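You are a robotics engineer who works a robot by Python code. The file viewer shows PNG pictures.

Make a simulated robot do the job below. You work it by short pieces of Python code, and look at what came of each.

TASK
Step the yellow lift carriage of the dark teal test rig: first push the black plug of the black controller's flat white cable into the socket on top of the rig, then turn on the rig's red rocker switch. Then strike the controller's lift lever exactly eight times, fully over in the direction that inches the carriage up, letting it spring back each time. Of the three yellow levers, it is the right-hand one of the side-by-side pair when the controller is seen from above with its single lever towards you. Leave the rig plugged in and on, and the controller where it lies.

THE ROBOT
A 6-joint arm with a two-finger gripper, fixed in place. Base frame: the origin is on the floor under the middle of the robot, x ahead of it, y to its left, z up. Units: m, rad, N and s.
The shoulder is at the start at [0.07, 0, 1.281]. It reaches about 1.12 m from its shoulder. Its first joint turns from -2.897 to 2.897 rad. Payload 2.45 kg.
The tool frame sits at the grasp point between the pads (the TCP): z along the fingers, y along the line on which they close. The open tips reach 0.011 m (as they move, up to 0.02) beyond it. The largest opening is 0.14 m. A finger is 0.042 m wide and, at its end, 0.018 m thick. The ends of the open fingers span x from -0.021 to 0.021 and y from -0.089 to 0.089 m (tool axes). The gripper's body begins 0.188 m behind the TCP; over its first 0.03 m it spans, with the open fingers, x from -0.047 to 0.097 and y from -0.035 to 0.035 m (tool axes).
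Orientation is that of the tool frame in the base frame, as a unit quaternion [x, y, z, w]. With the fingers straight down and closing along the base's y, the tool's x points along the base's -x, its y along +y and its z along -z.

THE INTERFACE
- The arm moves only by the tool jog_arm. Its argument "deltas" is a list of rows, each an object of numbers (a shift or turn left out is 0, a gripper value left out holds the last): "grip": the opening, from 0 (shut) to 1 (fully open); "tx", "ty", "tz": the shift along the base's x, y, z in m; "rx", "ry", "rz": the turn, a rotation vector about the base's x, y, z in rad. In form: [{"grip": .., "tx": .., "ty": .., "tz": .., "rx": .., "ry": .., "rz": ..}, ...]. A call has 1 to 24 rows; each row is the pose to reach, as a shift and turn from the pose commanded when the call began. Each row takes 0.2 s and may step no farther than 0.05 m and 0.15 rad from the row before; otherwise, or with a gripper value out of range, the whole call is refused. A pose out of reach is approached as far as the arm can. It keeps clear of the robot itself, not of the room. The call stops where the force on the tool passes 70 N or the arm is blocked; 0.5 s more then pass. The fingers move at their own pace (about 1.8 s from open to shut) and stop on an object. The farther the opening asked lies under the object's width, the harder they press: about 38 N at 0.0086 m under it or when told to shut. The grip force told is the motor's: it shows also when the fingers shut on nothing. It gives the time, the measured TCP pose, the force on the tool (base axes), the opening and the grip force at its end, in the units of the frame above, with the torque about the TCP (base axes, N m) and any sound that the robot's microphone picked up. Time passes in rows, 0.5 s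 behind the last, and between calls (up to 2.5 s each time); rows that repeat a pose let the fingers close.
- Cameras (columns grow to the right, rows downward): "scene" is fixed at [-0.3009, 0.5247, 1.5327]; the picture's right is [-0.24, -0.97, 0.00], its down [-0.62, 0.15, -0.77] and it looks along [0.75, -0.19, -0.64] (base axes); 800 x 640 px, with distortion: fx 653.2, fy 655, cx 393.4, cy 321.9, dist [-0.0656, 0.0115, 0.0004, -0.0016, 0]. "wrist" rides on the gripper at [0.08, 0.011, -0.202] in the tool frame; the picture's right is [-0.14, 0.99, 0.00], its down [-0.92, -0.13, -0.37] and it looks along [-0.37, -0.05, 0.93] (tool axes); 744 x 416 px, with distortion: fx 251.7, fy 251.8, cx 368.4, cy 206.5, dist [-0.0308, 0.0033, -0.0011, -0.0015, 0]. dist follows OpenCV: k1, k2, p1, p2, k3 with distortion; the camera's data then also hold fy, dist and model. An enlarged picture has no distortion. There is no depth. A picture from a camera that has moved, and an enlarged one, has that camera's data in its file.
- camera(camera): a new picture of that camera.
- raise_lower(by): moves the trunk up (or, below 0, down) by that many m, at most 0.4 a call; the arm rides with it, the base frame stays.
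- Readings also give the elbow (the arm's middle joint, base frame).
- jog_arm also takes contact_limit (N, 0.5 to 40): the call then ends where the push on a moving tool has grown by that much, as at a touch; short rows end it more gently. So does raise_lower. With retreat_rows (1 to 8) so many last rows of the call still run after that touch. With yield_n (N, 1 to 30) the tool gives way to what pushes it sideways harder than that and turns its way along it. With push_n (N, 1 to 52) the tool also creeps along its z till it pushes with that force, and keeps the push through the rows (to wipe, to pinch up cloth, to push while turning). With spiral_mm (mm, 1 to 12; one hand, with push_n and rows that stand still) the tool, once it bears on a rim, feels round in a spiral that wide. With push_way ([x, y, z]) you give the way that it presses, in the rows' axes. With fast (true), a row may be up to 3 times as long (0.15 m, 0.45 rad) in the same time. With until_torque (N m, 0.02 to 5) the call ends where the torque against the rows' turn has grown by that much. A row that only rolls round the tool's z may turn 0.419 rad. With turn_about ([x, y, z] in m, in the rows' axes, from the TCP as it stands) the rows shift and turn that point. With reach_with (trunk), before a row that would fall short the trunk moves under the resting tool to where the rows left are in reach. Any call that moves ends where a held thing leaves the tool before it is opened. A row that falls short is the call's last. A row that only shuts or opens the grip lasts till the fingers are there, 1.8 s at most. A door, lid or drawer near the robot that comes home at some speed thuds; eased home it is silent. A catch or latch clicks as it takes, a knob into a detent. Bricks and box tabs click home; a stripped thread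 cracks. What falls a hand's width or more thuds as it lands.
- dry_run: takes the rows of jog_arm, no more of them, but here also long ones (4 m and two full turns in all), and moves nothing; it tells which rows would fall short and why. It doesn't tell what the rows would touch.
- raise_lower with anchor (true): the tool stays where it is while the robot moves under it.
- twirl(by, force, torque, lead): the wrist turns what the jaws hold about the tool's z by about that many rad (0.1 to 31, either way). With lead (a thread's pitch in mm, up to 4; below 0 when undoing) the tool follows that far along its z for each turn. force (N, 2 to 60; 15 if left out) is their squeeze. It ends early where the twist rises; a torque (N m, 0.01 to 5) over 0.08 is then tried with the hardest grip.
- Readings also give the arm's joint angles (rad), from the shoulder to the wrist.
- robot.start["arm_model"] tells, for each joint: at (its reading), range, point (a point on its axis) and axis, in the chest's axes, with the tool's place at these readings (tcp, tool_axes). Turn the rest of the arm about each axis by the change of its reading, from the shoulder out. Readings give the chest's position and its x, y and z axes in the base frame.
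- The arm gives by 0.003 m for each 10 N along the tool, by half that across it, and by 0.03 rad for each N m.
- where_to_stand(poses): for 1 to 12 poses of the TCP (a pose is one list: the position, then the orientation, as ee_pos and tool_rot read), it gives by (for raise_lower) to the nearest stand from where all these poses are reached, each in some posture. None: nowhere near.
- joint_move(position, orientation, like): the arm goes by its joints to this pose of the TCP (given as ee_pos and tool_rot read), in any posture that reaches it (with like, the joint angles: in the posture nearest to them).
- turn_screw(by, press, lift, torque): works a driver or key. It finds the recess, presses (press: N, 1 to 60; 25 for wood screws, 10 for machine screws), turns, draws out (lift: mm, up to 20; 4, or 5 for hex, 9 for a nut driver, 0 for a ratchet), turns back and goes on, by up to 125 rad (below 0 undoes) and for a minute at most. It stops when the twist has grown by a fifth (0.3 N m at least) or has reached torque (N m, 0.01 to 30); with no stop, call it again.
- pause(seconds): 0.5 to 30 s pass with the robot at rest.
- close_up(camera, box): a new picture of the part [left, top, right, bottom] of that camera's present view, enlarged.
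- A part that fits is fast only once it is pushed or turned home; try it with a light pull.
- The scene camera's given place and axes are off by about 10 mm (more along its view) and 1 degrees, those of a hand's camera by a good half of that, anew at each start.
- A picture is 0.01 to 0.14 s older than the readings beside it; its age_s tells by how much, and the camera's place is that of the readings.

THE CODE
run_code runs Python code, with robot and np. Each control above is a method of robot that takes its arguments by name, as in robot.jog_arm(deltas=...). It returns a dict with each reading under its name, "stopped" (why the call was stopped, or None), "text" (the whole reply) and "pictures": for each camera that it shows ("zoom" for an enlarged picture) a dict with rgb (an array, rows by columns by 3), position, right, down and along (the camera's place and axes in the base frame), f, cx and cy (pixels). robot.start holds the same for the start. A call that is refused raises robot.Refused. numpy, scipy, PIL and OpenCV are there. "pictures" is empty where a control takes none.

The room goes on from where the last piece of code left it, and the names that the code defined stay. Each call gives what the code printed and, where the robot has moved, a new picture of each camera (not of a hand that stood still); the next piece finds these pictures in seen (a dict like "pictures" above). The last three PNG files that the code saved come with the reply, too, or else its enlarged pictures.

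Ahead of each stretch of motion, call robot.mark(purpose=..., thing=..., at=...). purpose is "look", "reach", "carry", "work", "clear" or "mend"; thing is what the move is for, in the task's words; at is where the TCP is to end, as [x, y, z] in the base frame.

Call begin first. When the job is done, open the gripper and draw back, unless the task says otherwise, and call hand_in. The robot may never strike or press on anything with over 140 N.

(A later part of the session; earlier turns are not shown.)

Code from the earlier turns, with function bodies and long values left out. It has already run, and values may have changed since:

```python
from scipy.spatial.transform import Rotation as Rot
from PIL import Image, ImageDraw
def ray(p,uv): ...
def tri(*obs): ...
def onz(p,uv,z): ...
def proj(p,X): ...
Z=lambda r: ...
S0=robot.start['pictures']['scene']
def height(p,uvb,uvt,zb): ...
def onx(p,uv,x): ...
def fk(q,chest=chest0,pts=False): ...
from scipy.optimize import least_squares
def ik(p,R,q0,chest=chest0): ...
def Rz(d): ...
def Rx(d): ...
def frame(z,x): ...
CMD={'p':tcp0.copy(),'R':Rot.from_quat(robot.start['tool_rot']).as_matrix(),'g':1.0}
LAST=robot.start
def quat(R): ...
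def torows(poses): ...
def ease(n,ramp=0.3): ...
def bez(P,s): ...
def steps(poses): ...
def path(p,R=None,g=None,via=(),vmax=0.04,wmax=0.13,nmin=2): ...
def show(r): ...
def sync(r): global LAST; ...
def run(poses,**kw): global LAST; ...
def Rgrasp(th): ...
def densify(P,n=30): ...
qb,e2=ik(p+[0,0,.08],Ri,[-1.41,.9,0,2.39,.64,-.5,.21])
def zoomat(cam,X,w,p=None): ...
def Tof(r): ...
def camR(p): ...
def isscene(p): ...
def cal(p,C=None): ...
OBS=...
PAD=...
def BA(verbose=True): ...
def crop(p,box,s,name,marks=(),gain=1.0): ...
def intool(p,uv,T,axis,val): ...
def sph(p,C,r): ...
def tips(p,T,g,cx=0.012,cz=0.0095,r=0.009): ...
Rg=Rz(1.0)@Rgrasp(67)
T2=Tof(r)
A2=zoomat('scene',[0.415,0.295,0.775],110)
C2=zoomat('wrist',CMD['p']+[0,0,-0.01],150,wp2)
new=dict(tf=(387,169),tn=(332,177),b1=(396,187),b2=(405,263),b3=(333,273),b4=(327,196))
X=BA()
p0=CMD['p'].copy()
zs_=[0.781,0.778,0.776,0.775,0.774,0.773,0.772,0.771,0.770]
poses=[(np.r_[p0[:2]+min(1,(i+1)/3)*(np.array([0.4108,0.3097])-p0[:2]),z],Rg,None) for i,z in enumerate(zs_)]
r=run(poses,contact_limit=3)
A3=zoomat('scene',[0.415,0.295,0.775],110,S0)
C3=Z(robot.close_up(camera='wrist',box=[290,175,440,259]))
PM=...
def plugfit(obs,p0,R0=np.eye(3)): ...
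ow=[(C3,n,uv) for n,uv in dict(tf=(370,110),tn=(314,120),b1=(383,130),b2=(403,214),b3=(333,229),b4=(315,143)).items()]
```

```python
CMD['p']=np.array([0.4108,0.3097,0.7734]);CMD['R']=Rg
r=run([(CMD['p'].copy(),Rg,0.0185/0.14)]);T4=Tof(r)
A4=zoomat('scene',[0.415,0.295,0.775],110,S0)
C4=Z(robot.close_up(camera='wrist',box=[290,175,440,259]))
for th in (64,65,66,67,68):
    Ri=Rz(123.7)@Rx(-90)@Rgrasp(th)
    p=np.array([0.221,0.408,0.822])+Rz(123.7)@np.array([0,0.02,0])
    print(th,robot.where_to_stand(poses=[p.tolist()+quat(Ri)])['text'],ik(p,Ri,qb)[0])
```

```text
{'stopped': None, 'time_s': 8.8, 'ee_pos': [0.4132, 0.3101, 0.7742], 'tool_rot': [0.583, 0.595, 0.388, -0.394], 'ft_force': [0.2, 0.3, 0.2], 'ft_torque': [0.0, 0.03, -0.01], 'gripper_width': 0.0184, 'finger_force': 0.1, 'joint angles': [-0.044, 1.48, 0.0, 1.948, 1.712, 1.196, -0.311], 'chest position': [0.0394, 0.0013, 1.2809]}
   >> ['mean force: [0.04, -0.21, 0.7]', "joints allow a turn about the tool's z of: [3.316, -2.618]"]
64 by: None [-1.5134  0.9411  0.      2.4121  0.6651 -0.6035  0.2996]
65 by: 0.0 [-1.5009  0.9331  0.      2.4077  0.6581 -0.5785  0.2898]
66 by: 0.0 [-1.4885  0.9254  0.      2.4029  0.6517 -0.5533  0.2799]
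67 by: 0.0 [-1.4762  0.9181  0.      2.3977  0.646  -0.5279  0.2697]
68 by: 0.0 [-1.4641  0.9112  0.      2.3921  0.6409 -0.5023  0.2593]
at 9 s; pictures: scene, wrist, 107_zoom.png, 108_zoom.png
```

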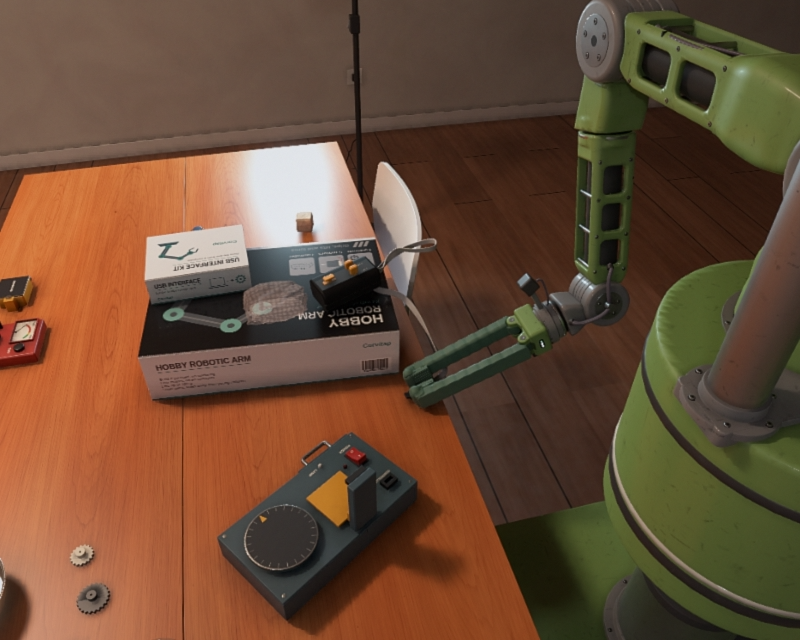

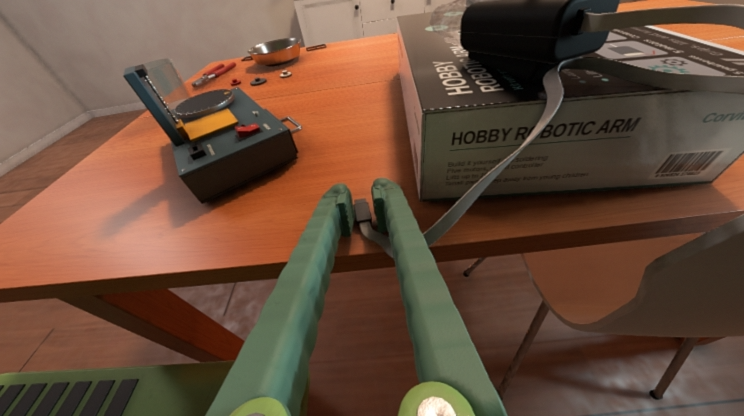

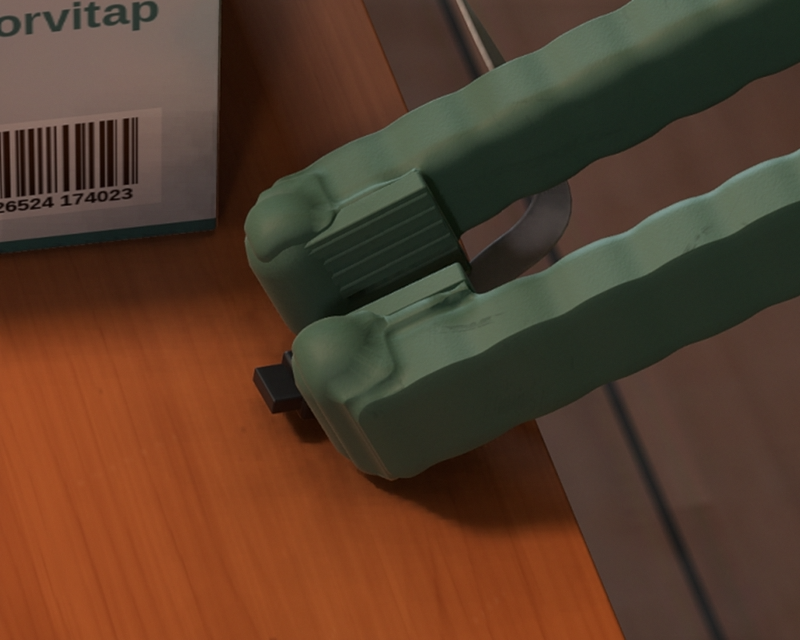

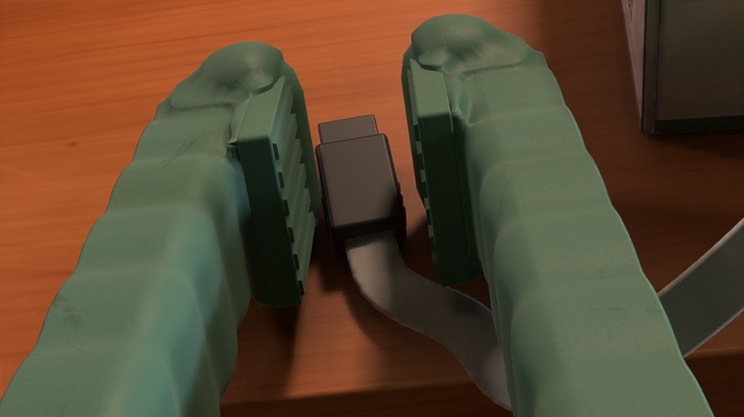

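```python
ow=[(C4,n,uv) for n,uv in dict(tf=(373.5,114.5),tn=(318,123.5),b1=(385,133),b2=(401,215),b3=(332,227),b4=(317,145)).items()]
for o in (ow,ow+[(A4,'tf',(255,368)),(A4,'tn',(274,402))]):
    p,R=plugfit(o,[.41,.33,.754]);print(p,Rot.from_matrix(R).as_euler('ZXY',degrees=True))
crop(A4,(230,310,370,450),5,'a.png',[(255,368),(274,402)],gain=1.8);crop(C4,(280,90,440,270),4,'b.png',[o[2] for o in ow],gain=1.8)
```

```text
res [-0.4 -0.6  0.9 -0.5 -0.6  1.1  1.  -0.4 -0.8 -0.1 -0.1  0.5]
[0.4086 0.3351 0.7496] [6.563  8.5907 2.3497]
res [ 1.  -0.9  0.1 -0.7  0.9  0.3  2.7 -0.2 -2.3  0.3 -1.3 -0.1  0.3  0.4
  0.6  1. ]
[0.4095 0.3278 0.7567] [6.3988 6.2435 2.3501]
at 9 s; pictures: a.png, b.png
```

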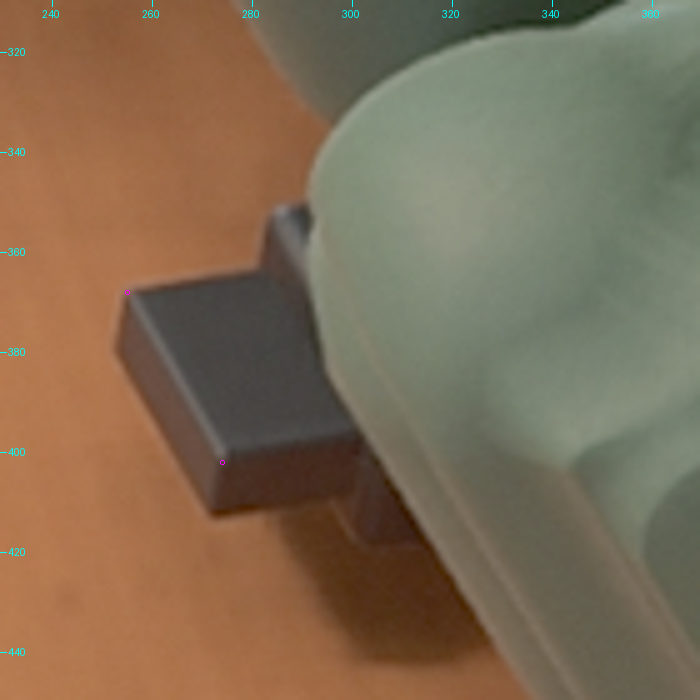

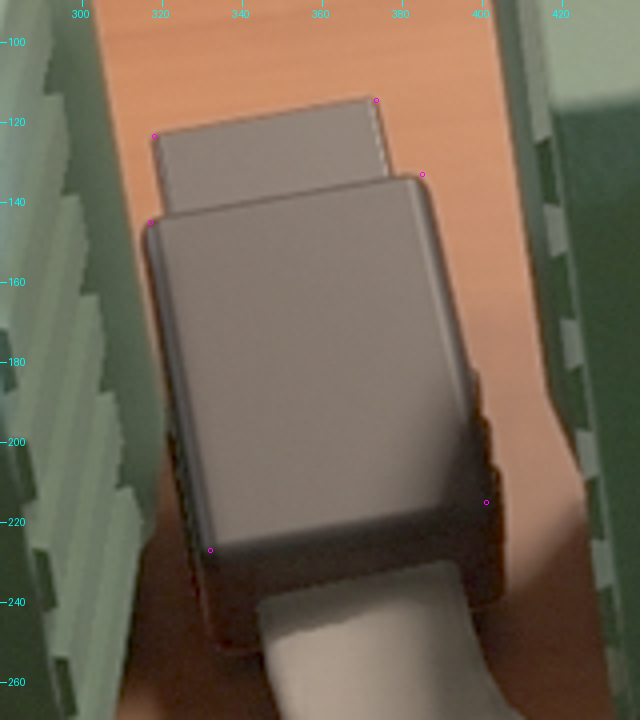

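```python
pg=np.array([0.4105,0.3078,0.7732])
r=run([(pg,Rg,None),(pg,Rg,0.0),(pg,Rg,0.0)]);T5=Tof(r)
A5=zoomat('scene',[0.415,0.295,0.775],110,S0)
C5=Z(robot.close_up(camera='wrist',box=[290,175,440,259]))
```

```text
{'stopped': None, 'time_s': 10.1, 'ee_pos': [0.4111, 0.3077, 0.7745], 'tool_rot': [0.583, 0.595, 0.388, -0.394], 'ft_force': [-0.1, 0.4, 0.2], 'ft_torque': [-0.01, 0.03, 0.02], 'gripper_width': 0.015, 'finger_force': 38.3, 'joint angles': [-0.037, 1.482, 0.0, 1.95, 1.707, 1.194, -0.314], 'chest position': [0.0394, 0.0013, 1.2809]}
   >> ['mean force: [-0.23, -0.19, 0.16]', "joints allow a turn about the tool's z of: [3.316, -2.618]"]
at 10 s; pictures: scene, wrist, 116_zoom.png, 117_zoom.png
```

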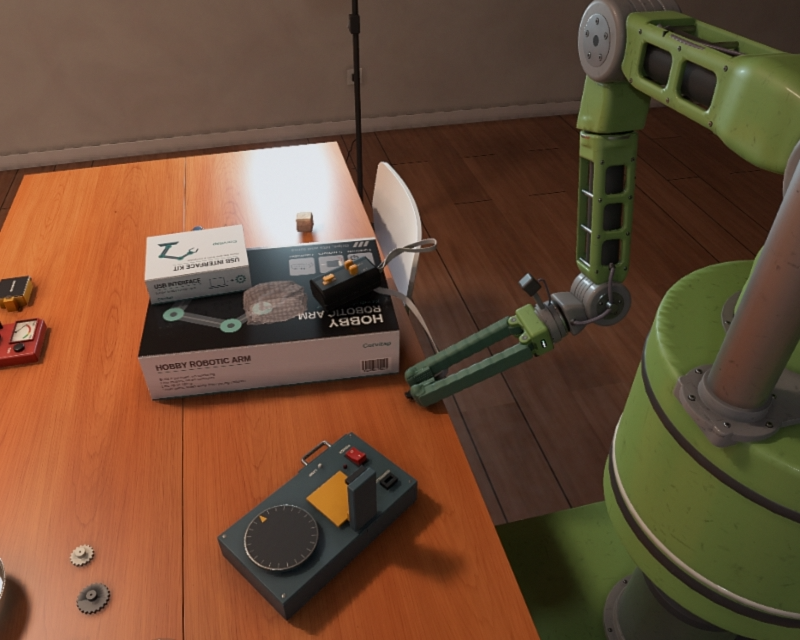

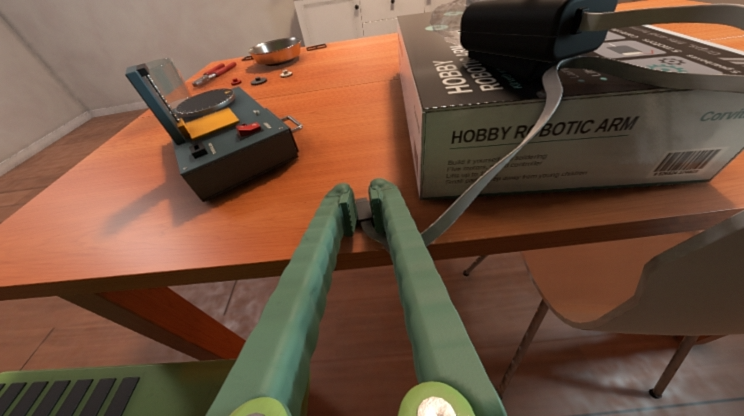

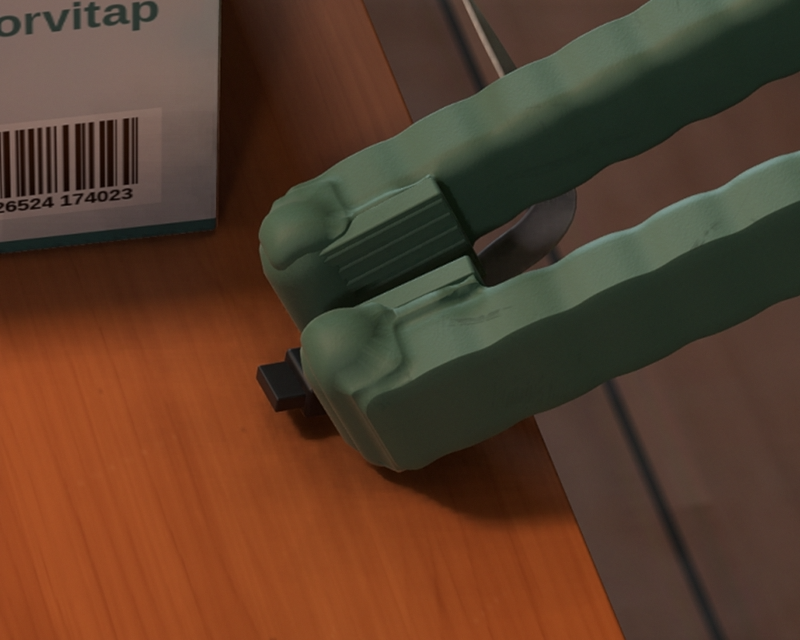

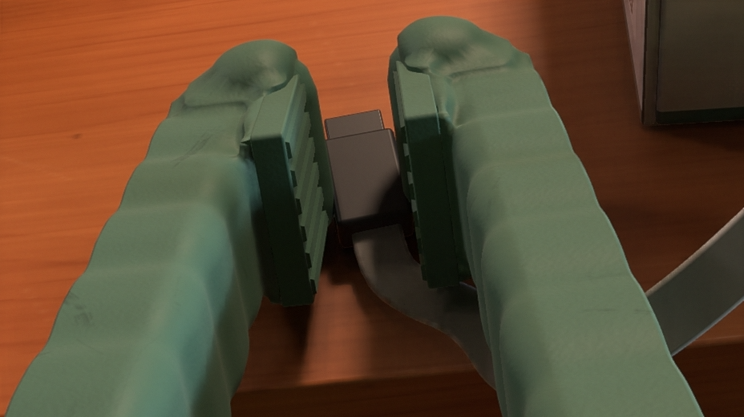

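```python
ow=[(C5,n,uv) for n,uv in dict(tf=(380,109.5),tn=(325,118.5),b1=(391,128),b3=(338,222)).items()]
p,R=plugfit(ow+[(A5,'tf',(259,367)),(A5,'tn',(277,400))],[.41,.33,.754]);print(p,Rot.from_matrix(R).as_euler('ZXY',degrees=True))
Hp=T5[1].T@(p-T5[0]);HR=T5[1].T@R;print(Hp,HR)
crop(A5,(230,310,370,450),5,'a.png',[(259,367),(277,400)],gain=1.8);crop(C5,(280,90,440,270),4,'b.png',[o[2] for o in ow],gain=1.8)
SOCK=np.mean([X[n] for n in('sa','sb','sc','sd')],0);print(SOCK)
U=(X['sc2']-X['sc1']);U[2]=0;U/=np.linalg.norm(U);V=np.cross([0,0,1],U);yawU=np.degrees(np.arctan2(U[1],U[0]));print(yawU)
Rplug=np.c_[V,[0,0,-1],-U];print(np.linalg.det(Rplug))
Rideal=Rplug@HR.T;pideal=SOCK-Rideal@Hp;print(pideal,Rideal[:,2],ik(pideal,Rideal,qb))
for e in (0,2,4,5,6):
    Ri=Rot.from_rotvec(V*np.radians(e)).as_matrix()@Rideal;pi_=SOCK-Ri@Hp
    print(e,Ri[:,2],ik(pi_,Ri,qb)[0],robot.where_to_stand(poses=[pi_.tolist()+quat(Ri)])['text'])
```

```text
res [ 0.1 -0.2 -1.2  0.3  1.2  0.5 -0.5 -0.2 -1.3 -0.8  0.8  0.4]
[0.409  0.3273 0.758 ] [7.1619 5.7242 2.7236]
[-0.0075 -0.0018  0.0245] [[-0.0028  0.4763  0.8793]
 [ 0.9926 -0.1052  0.0601]
 [ 0.1211  0.873  -0.4725]]
[0.2212 0.4078 0.8016]
33.650966128991755
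1.0
[0.2066 0.3966 0.8196] [ 0.3262  0.3627 -0.873 ] (array([-1.4538,  0.9927,  0.    ,  2.4855,  0.401 , -0.8059,  0.4845]), np.float64(1.4118245584720034e-11))
0 [ 0.3262  0.3627 -0.873 ] [-1.4538  0.9927  0.      2.4855  0.401  -0.8059  0.4845] by: 0.0
2 [ 0.3006  0.3456 -0.8889] [-1.426   0.9703  0.      2.4779  0.3715 -0.7507  0.4774] by: 0.0
4 [ 0.2745  0.3283 -0.9038] [-1.3992  0.9496  0.      2.4683  0.3419 -0.6942  0.4728] by: 0.0
5 [ 0.2614  0.3195 -0.9108] [-1.386   0.9398  0.      2.4628  0.3269 -0.6655  0.4715] by: 0.0
6 [ 0.2481  0.3107 -0.9176] [-1.3732  0.9306  0.      2.4568  0.3116 -0.6367  0.4711] by: 0.0
at 10 s; pictures: scene, wrist, a.png, b.png
```

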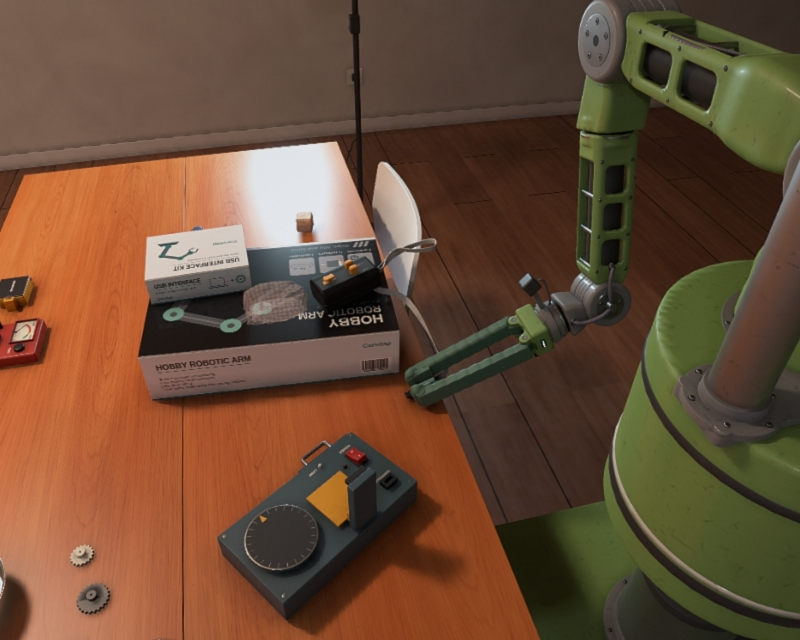

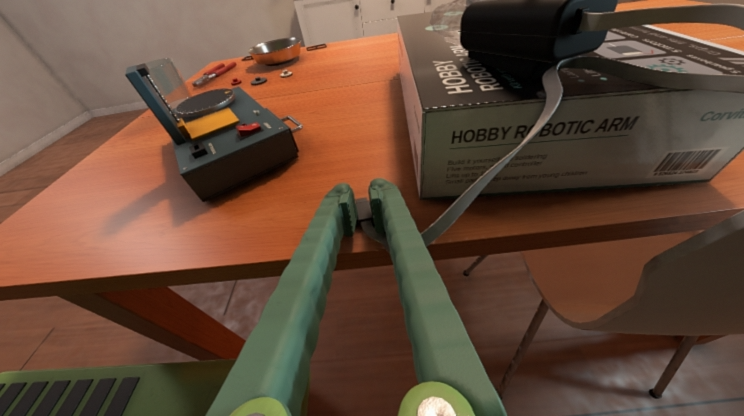

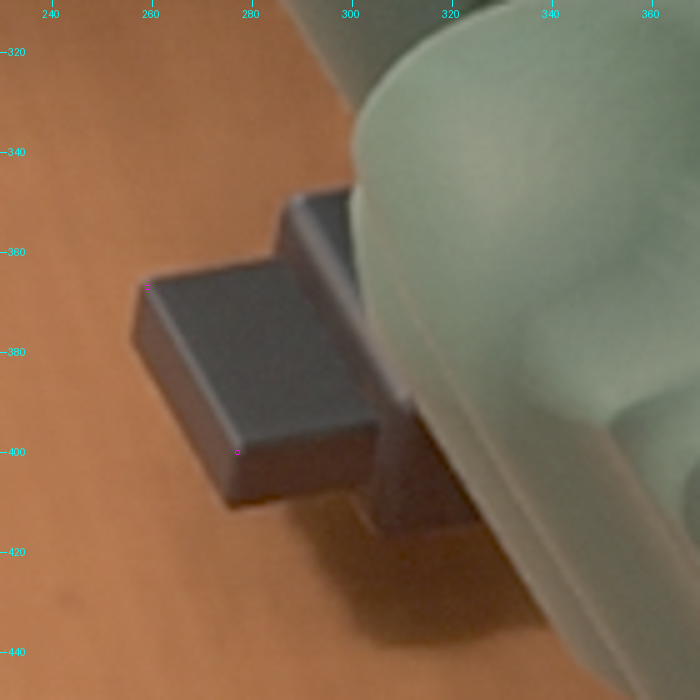

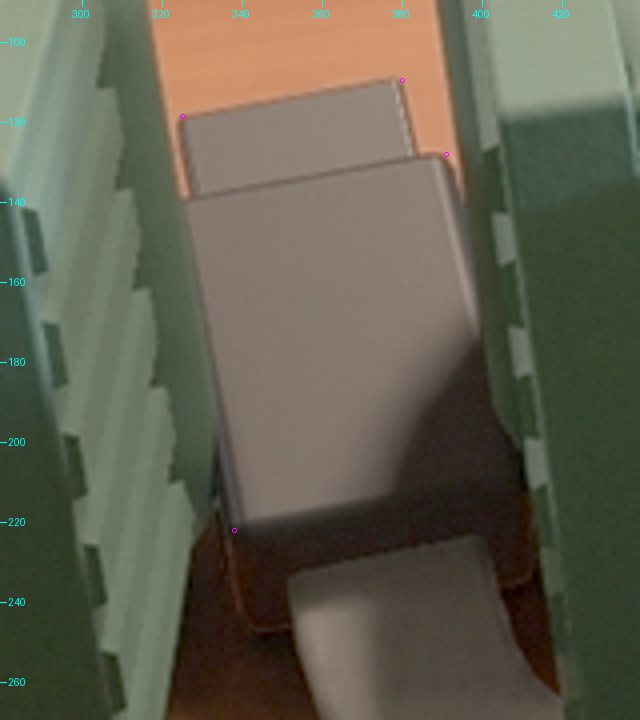

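```python
def jpath(qa,qb,P,n=None,vmax=0.04,wmax=0.13,lag=0.0):
    def at(s,qprev):
        w=np.clip((s-lag)/(1-lag),0,1) if lag==0 else (s*s/(4*lag) if s<2*lag else s-lag)/(1-lag)
        q=qa+(qb-qa)*w;pt=bez(P,s)
        def f(x):
            q2=q.copy();q2[[0,1,3]]=x;return fk(q2)[0]-pt
        sol=least_squares(f,qprev[[0,1,3]]);q[[0,1,3]]=sol.x;return q
    for n in ([n] if n else range(8,60,2)):
        Q=[];q=qa
        for s in ease(n,0.2): q=at(s,q);Q.append(q)
        poses=[(*fk(q),None) for q in Q];a,b=steps(poses)
        if a<=vmax and b<=wmax: break
    return poses,Q
qa,_=ik(CMD['p'],CMD['R'],LAST['joint angles'])
phov=pideal+[0,0,0.028];qb,_=ik(phov,Rideal,qb)
PC,Q=jpath(qa,qb,[CMD['p'],CMD['p']+[0,0,0.13],[0.25,0.33,0.89],phov],n=28,lag=0.08)
print(steps(PC))
for (pp,RR,_),q in zip(PC,Q): print(pp,RR[:,2],q,fk(q,pts=True)[2][5])
print(robot.dry_run(deltas=torows(PC[1:8:2]+PC[8:]))['text'])
```

```text
(np.float64(0.012641318806622793), 0.14310066125009158)
[0.4105 0.3078 0.7755] [-0.0163  0.9203 -0.3909] [-0.0347  1.4771  0.      1.9547  1.7077  1.1916 -0.313 ] [0.4157 0.0133 0.9005]
[0.4103 0.3078 0.7819] [-0.0192  0.9193 -0.3931] [-0.0357  1.4596  0.      1.9702  1.7056  1.1884 -0.3117] [0.4164 0.0137 0.9077]
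[0.4093 0.308  0.7916] [-0.0308  0.915  -0.4022] [-0.0397  1.428   0.      1.9931  1.697   1.1754 -0.3066] [0.4192 0.0151 0.9203]
[0.4072 0.3083 0.8032] [-0.0578  0.9037 -0.4243] [-0.05    1.38    0.      2.0199  1.6766  1.1444 -0.2944] [0.4257 0.0191 0.9389]
[0.4036 0.3089 0.8153] [-0.1035  0.8791 -0.4653] [-0.0715  1.3143  0.      2.0464  1.6403  1.0893 -0.2727] [0.4367 0.0276 0.9641]
[0.3985 0.3097 0.8266] [-0.1632  0.8335 -0.5278] [-0.109   1.233   0.      2.0701  1.5875  1.0092 -0.2411] [0.4507 0.043  0.9955]
[0.3922 0.3109 0.8367] [-0.2181  0.7705 -0.599 ] [-0.1592  1.1495  0.      2.092   1.5291  0.9206 -0.2062] [0.462  0.0643 1.0283]
[0.3848 0.3123 0.8455] [-0.2591  0.6961 -0.6696] [-0.2181  1.0709  0.      2.1134  1.4707  0.832  -0.1712] [0.4677 0.0895 1.0598]
[0.3765 0.314  0.8532] [-0.2841  0.6133 -0.737 ] [-0.2847  0.9981  0.      2.135   1.4123  0.7434 -0.1363] [0.4674 0.1177 1.089 ]
[0.3674 0.316  0.8596] [-0.2922  0.5257 -0.7989] [-0.3581  0.9323  0.      2.1572  1.3539  0.6548 -0.1014] [0.4609 0.1478 1.1153]
[0.3575 0.3183 0.865 ] [-0.2835  0.4374 -0.8534] [-0.4373  0.874   0.      2.1804  1.2955  0.5662 -0.0664] [0.4482 0.1783 1.1381]
[0.347  0.321  0.8693] [-0.2589  0.3522 -0.8994] [-0.5212  0.8237  0.      2.2047  1.2371  0.4776 -0.0315] [0.4299 0.2082 1.1571]
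[0.3361 0.3239 0.8727] [-0.2201  0.2739 -0.9362] [-0.6087  0.7819  0.      2.2301  1.1787  0.389   0.0034] [0.4065 0.2363 1.1723]
[0.3248 0.3272 0.875 ] [-0.1694  0.2056 -0.9639] [-0.6987  0.7484  0.      2.2566  1.1202  0.3004  0.0384] [0.3791 0.2614 1.1835]
[0.3133 0.3309 0.8765] [-0.1098  0.15   -0.9826] [-0.7898  0.7235  0.      2.2841  1.0618  0.2118  0.0733] [0.3485 0.2829 1.1909]
[0.3017 0.3349 0.8771] [-0.0445  0.109  -0.993 ] [-0.8808  0.707   0.      2.3122  1.0034  0.1232  0.1082] [0.316  0.3    1.1949]
[0.2901 0.3393 0.877 ] [ 0.0232  0.0836 -0.9962] [-0.97    0.6986  0.      2.3407  0.945   0.0346  0.1432] [0.2827 0.3125 1.1958]
[0.2787 0.344  0.876 ] [ 0.0898  0.0739 -0.9932] [-1.0559  0.6981  0.      2.369   0.8866 -0.054   0.1781] [0.25   0.3204 1.1939]
[0.2675 0.3492 0.8744] [ 0.152   0.0792 -0.9852] [-1.1369  0.705   0.      2.3966  0.8282 -0.1427  0.213 ] [0.2188 0.3238 1.1897]
[0.2567 0.3547 0.8721] [ 0.2071  0.098  -0.9734] [-1.2115  0.7187  0.      2.4231  0.7698 -0.2313  0.248 ] [0.1904 0.3234 1.1836]
[0.2463 0.3607 0.8692] [ 0.253   0.1281 -0.959 ] [-1.2779  0.7386  0.      2.4477  0.7114 -0.3199  0.2829] [0.1654 0.3197 1.1761]
[0.2366 0.367  0.8658] [ 0.2882  0.167  -0.9429] [-1.3351  0.7639  0.      2.47    0.653  -0.4085  0.3178] [0.1444 0.3136 1.1675]
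[0.2277 0.3738 0.8618] [ 0.3125  0.2121 -0.9259] [-1.3817  0.7939  0.      2.4893  0.5946 -0.497   0.3527] [0.1277 0.3059 1.1581]
[0.22   0.3807 0.8577] [ 0.3257  0.2588 -0.9094] [-1.4158  0.8261  0.      2.5046  0.539  -0.5815  0.386 ] [0.1158 0.2979 1.1487]
[0.2139 0.387  0.8537] [ 0.33    0.3011 -0.8947] [-1.437   0.8568  0.      2.515   0.4904 -0.6551  0.4151] [0.1084 0.2907 1.14  ]
[0.2098 0.3921 0.8505] [ 0.3293  0.3343 -0.8831] [-1.4481  0.882   0.      2.5211  0.4528 -0.7123  0.4376] [0.1044 0.2852 1.1331]
[0.2074 0.3955 0.8483] [ 0.3272  0.3554 -0.8756] [-1.4526  0.8986  0.      2.524   0.4289 -0.7485  0.4519] [0.1027 0.2817 1.1285]
[0.2066 0.3966 0.8476] [ 0.3262  0.3627 -0.873 ] [-1.4538  0.9043  0.      2.5248  0.4207 -0.7609  0.4567] [0.1023 0.2806 1.127 ]
every row is in reach
at 10 s; pictures: scene, wrist
```

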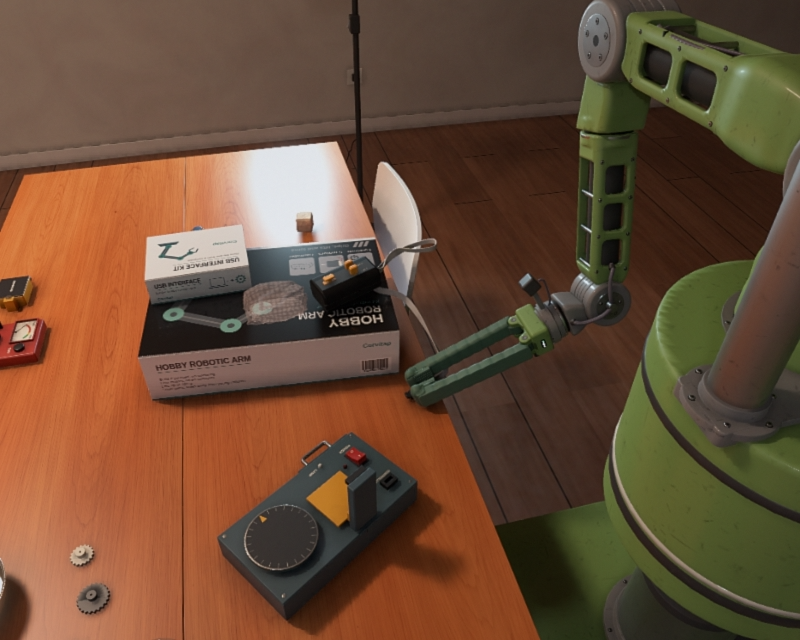

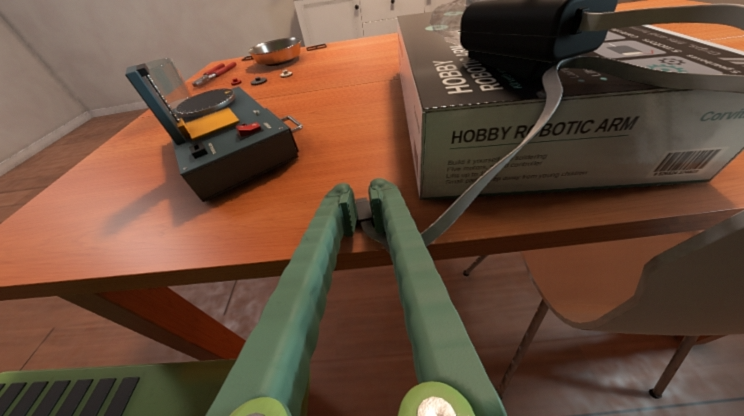

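```python
robot.mark(purpose='carry',thing='black plug to the socket on top of the rig',at=[float(v) for v in pideal])
r=run(PC[:15]);T6=Tof(r)
A6=zoomat('scene',CMD['p']+[0,-0.005,-0.015],80,S0)
C6=Z(robot.close_up(camera='wrist',box=[290,175,440,259]))
K6=Z(robot.close_up(camera='scene',box=[295,220,445,340]))
```

```text
{'stopped': None, 'time_s': 13.6, 'ee_pos': [0.3138, 0.3303, 0.8768], 'tool_rot': [0.165, 0.982, 0.064, -0.064], 'ft_force': [-0.9, 0.1, 0.5], 'ft_torque': [0.02, 0.02, 0.0], 'gripper_width': 0.015, 'finger_force': 38.4, 'joint angles': [-0.794, 0.723, 0.0, 2.286, 1.068, 0.206, 0.07], 'chest position': [0.0396, 0.0009, 1.2809]}
   >> ["joints allow a turn about the tool's z of: [2.967, -3.142]"]
at 14 s; pictures: scene, wrist, 128_zoom.png, 129_zoom.png, 130_zoom.png
```

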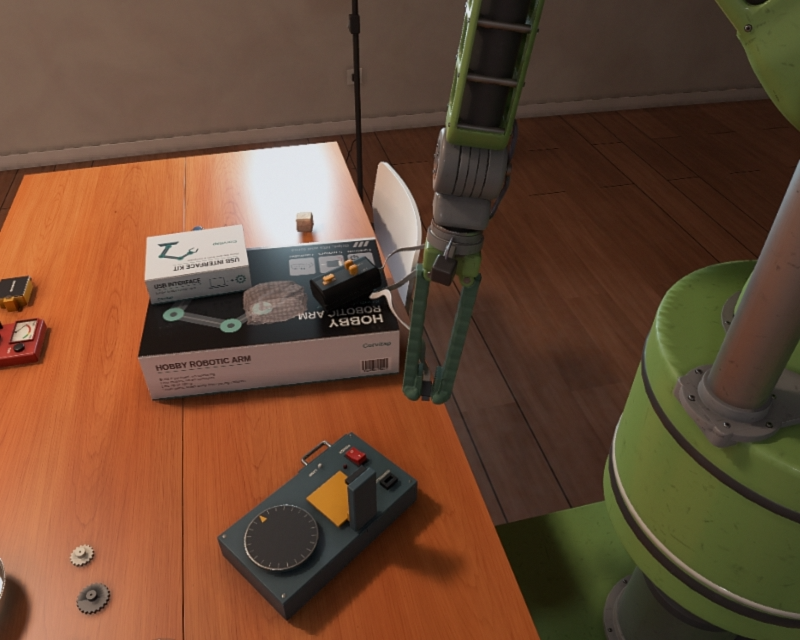

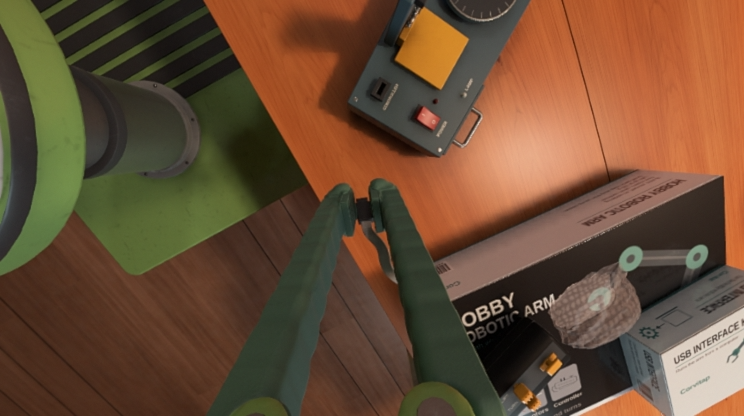

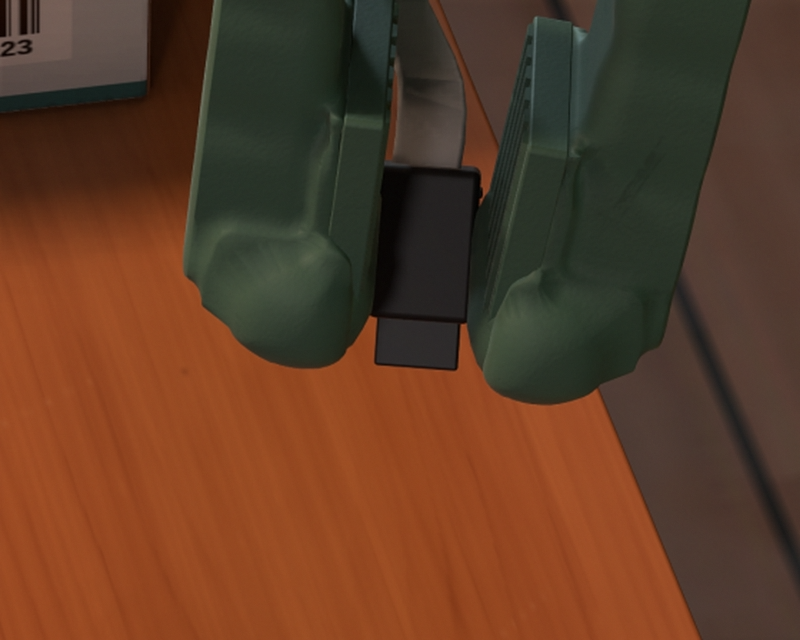

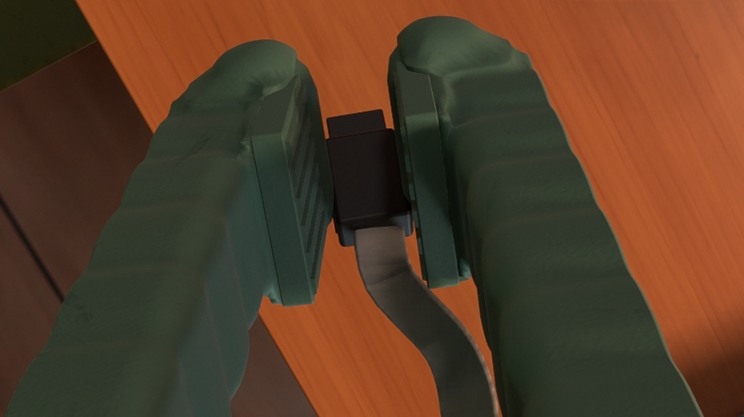

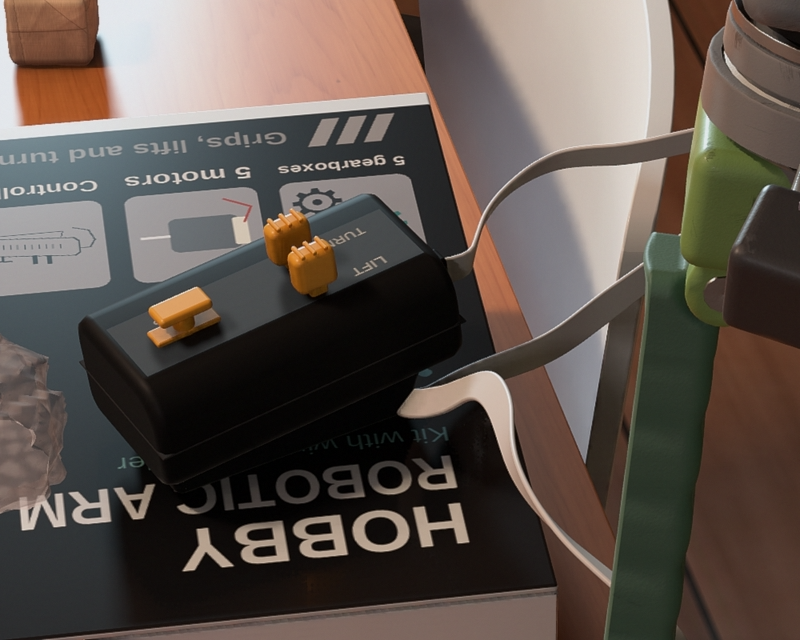

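```python
E6=Z(robot.close_up(camera='wrist',box=[335,70,495,160]))
L6=Z(robot.close_up(camera='wrist',box=[480,345,604,415]))
r=run(PC[15:]);T7=Tof(r)
A7=zoomat('scene',SOCK+[0,0,0.02],80,S0)
wp7=robot.camera(camera='wrist')['pictures']['wrist']
C7=Z(robot.close_up(camera='wrist',box=[305,160,425,227]))
Image.fromarray(E6['rgb']).save('e6.png');Image.fromarray(A7['rgb']).save('a7.png');Image.fromarray(C7['rgb']).save('c7.png')
```

```text
{'stopped': None, 'time_s': 19.5, 'ee_pos': [0.2076, 0.3963, 0.8483], 'tool_rot': [-0.294, 0.922, 0.128, 0.217], 'ft_force': [0.2, -0.3, -0.6], 'ft_torque': [0.0, 0.05, -0.02], 'gripper_width': 0.015, 'finger_force': 37.7, 'joint angles': [-1.449, 0.902, 0.0, 2.525, 0.415, -0.759, 0.459], 'chest position': [0.0396, 0.0014, 1.2809]}
   >> ["joints allow a turn about the tool's z of: [2.443, -3.316]"]
at 19 s; pictures: scene, wrist, e6.png, a7.png, c7.png
```

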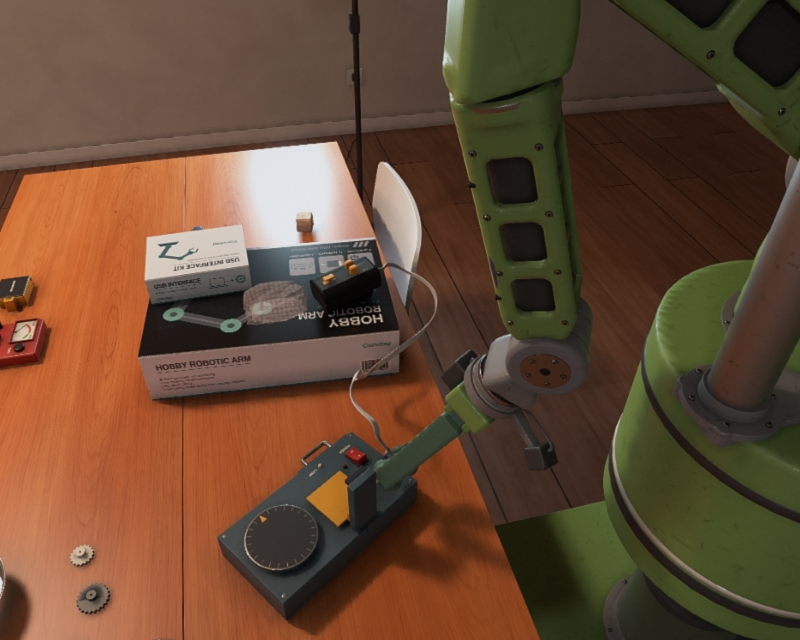

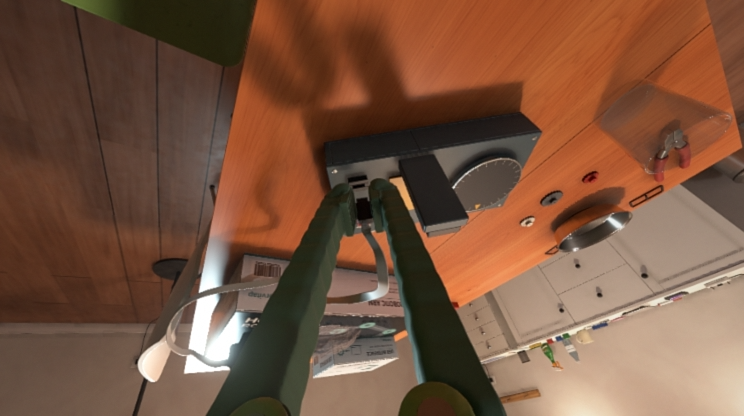

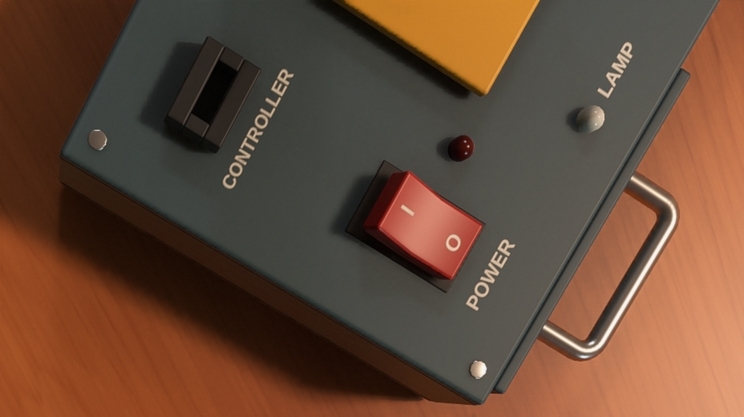

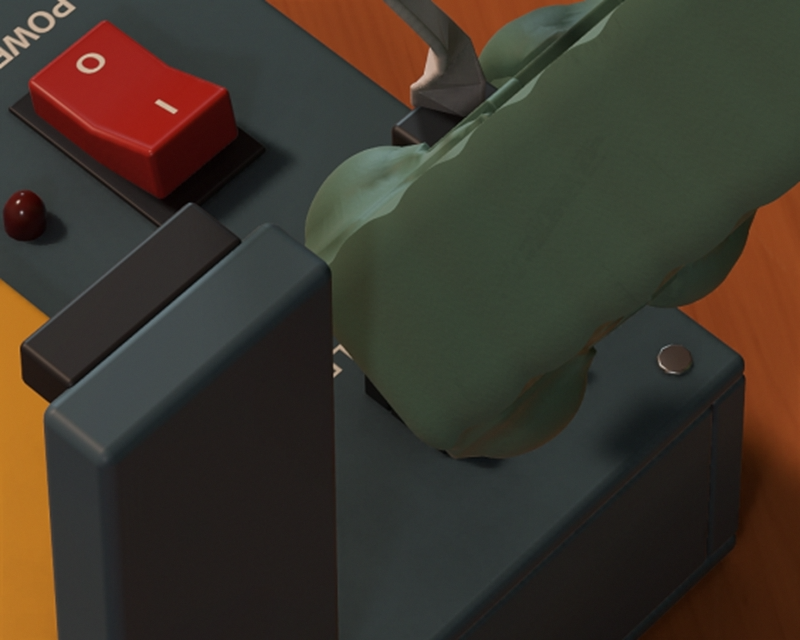

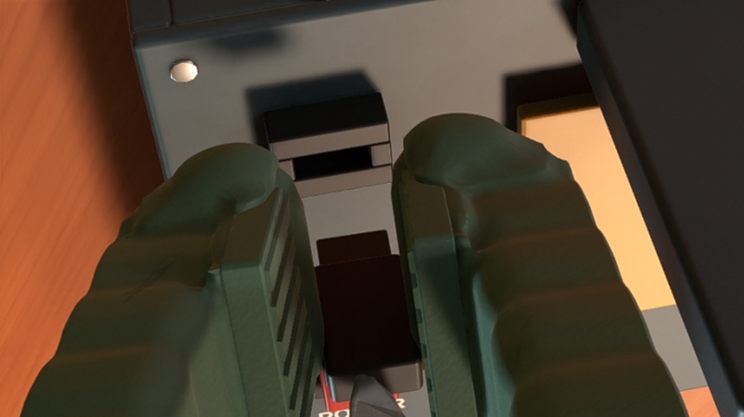

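```python
crop(C7,(250,80,440,400),3,'a.png',gain=2.2)
crop(A6,(350,150,500,390),4,'b.png',gain=2.0)
crop(E6,(150,25,280,165),6,'c.png',gain=2.0)
```

```text
at 19 s; pictures: a.png, b.png, c.png
```

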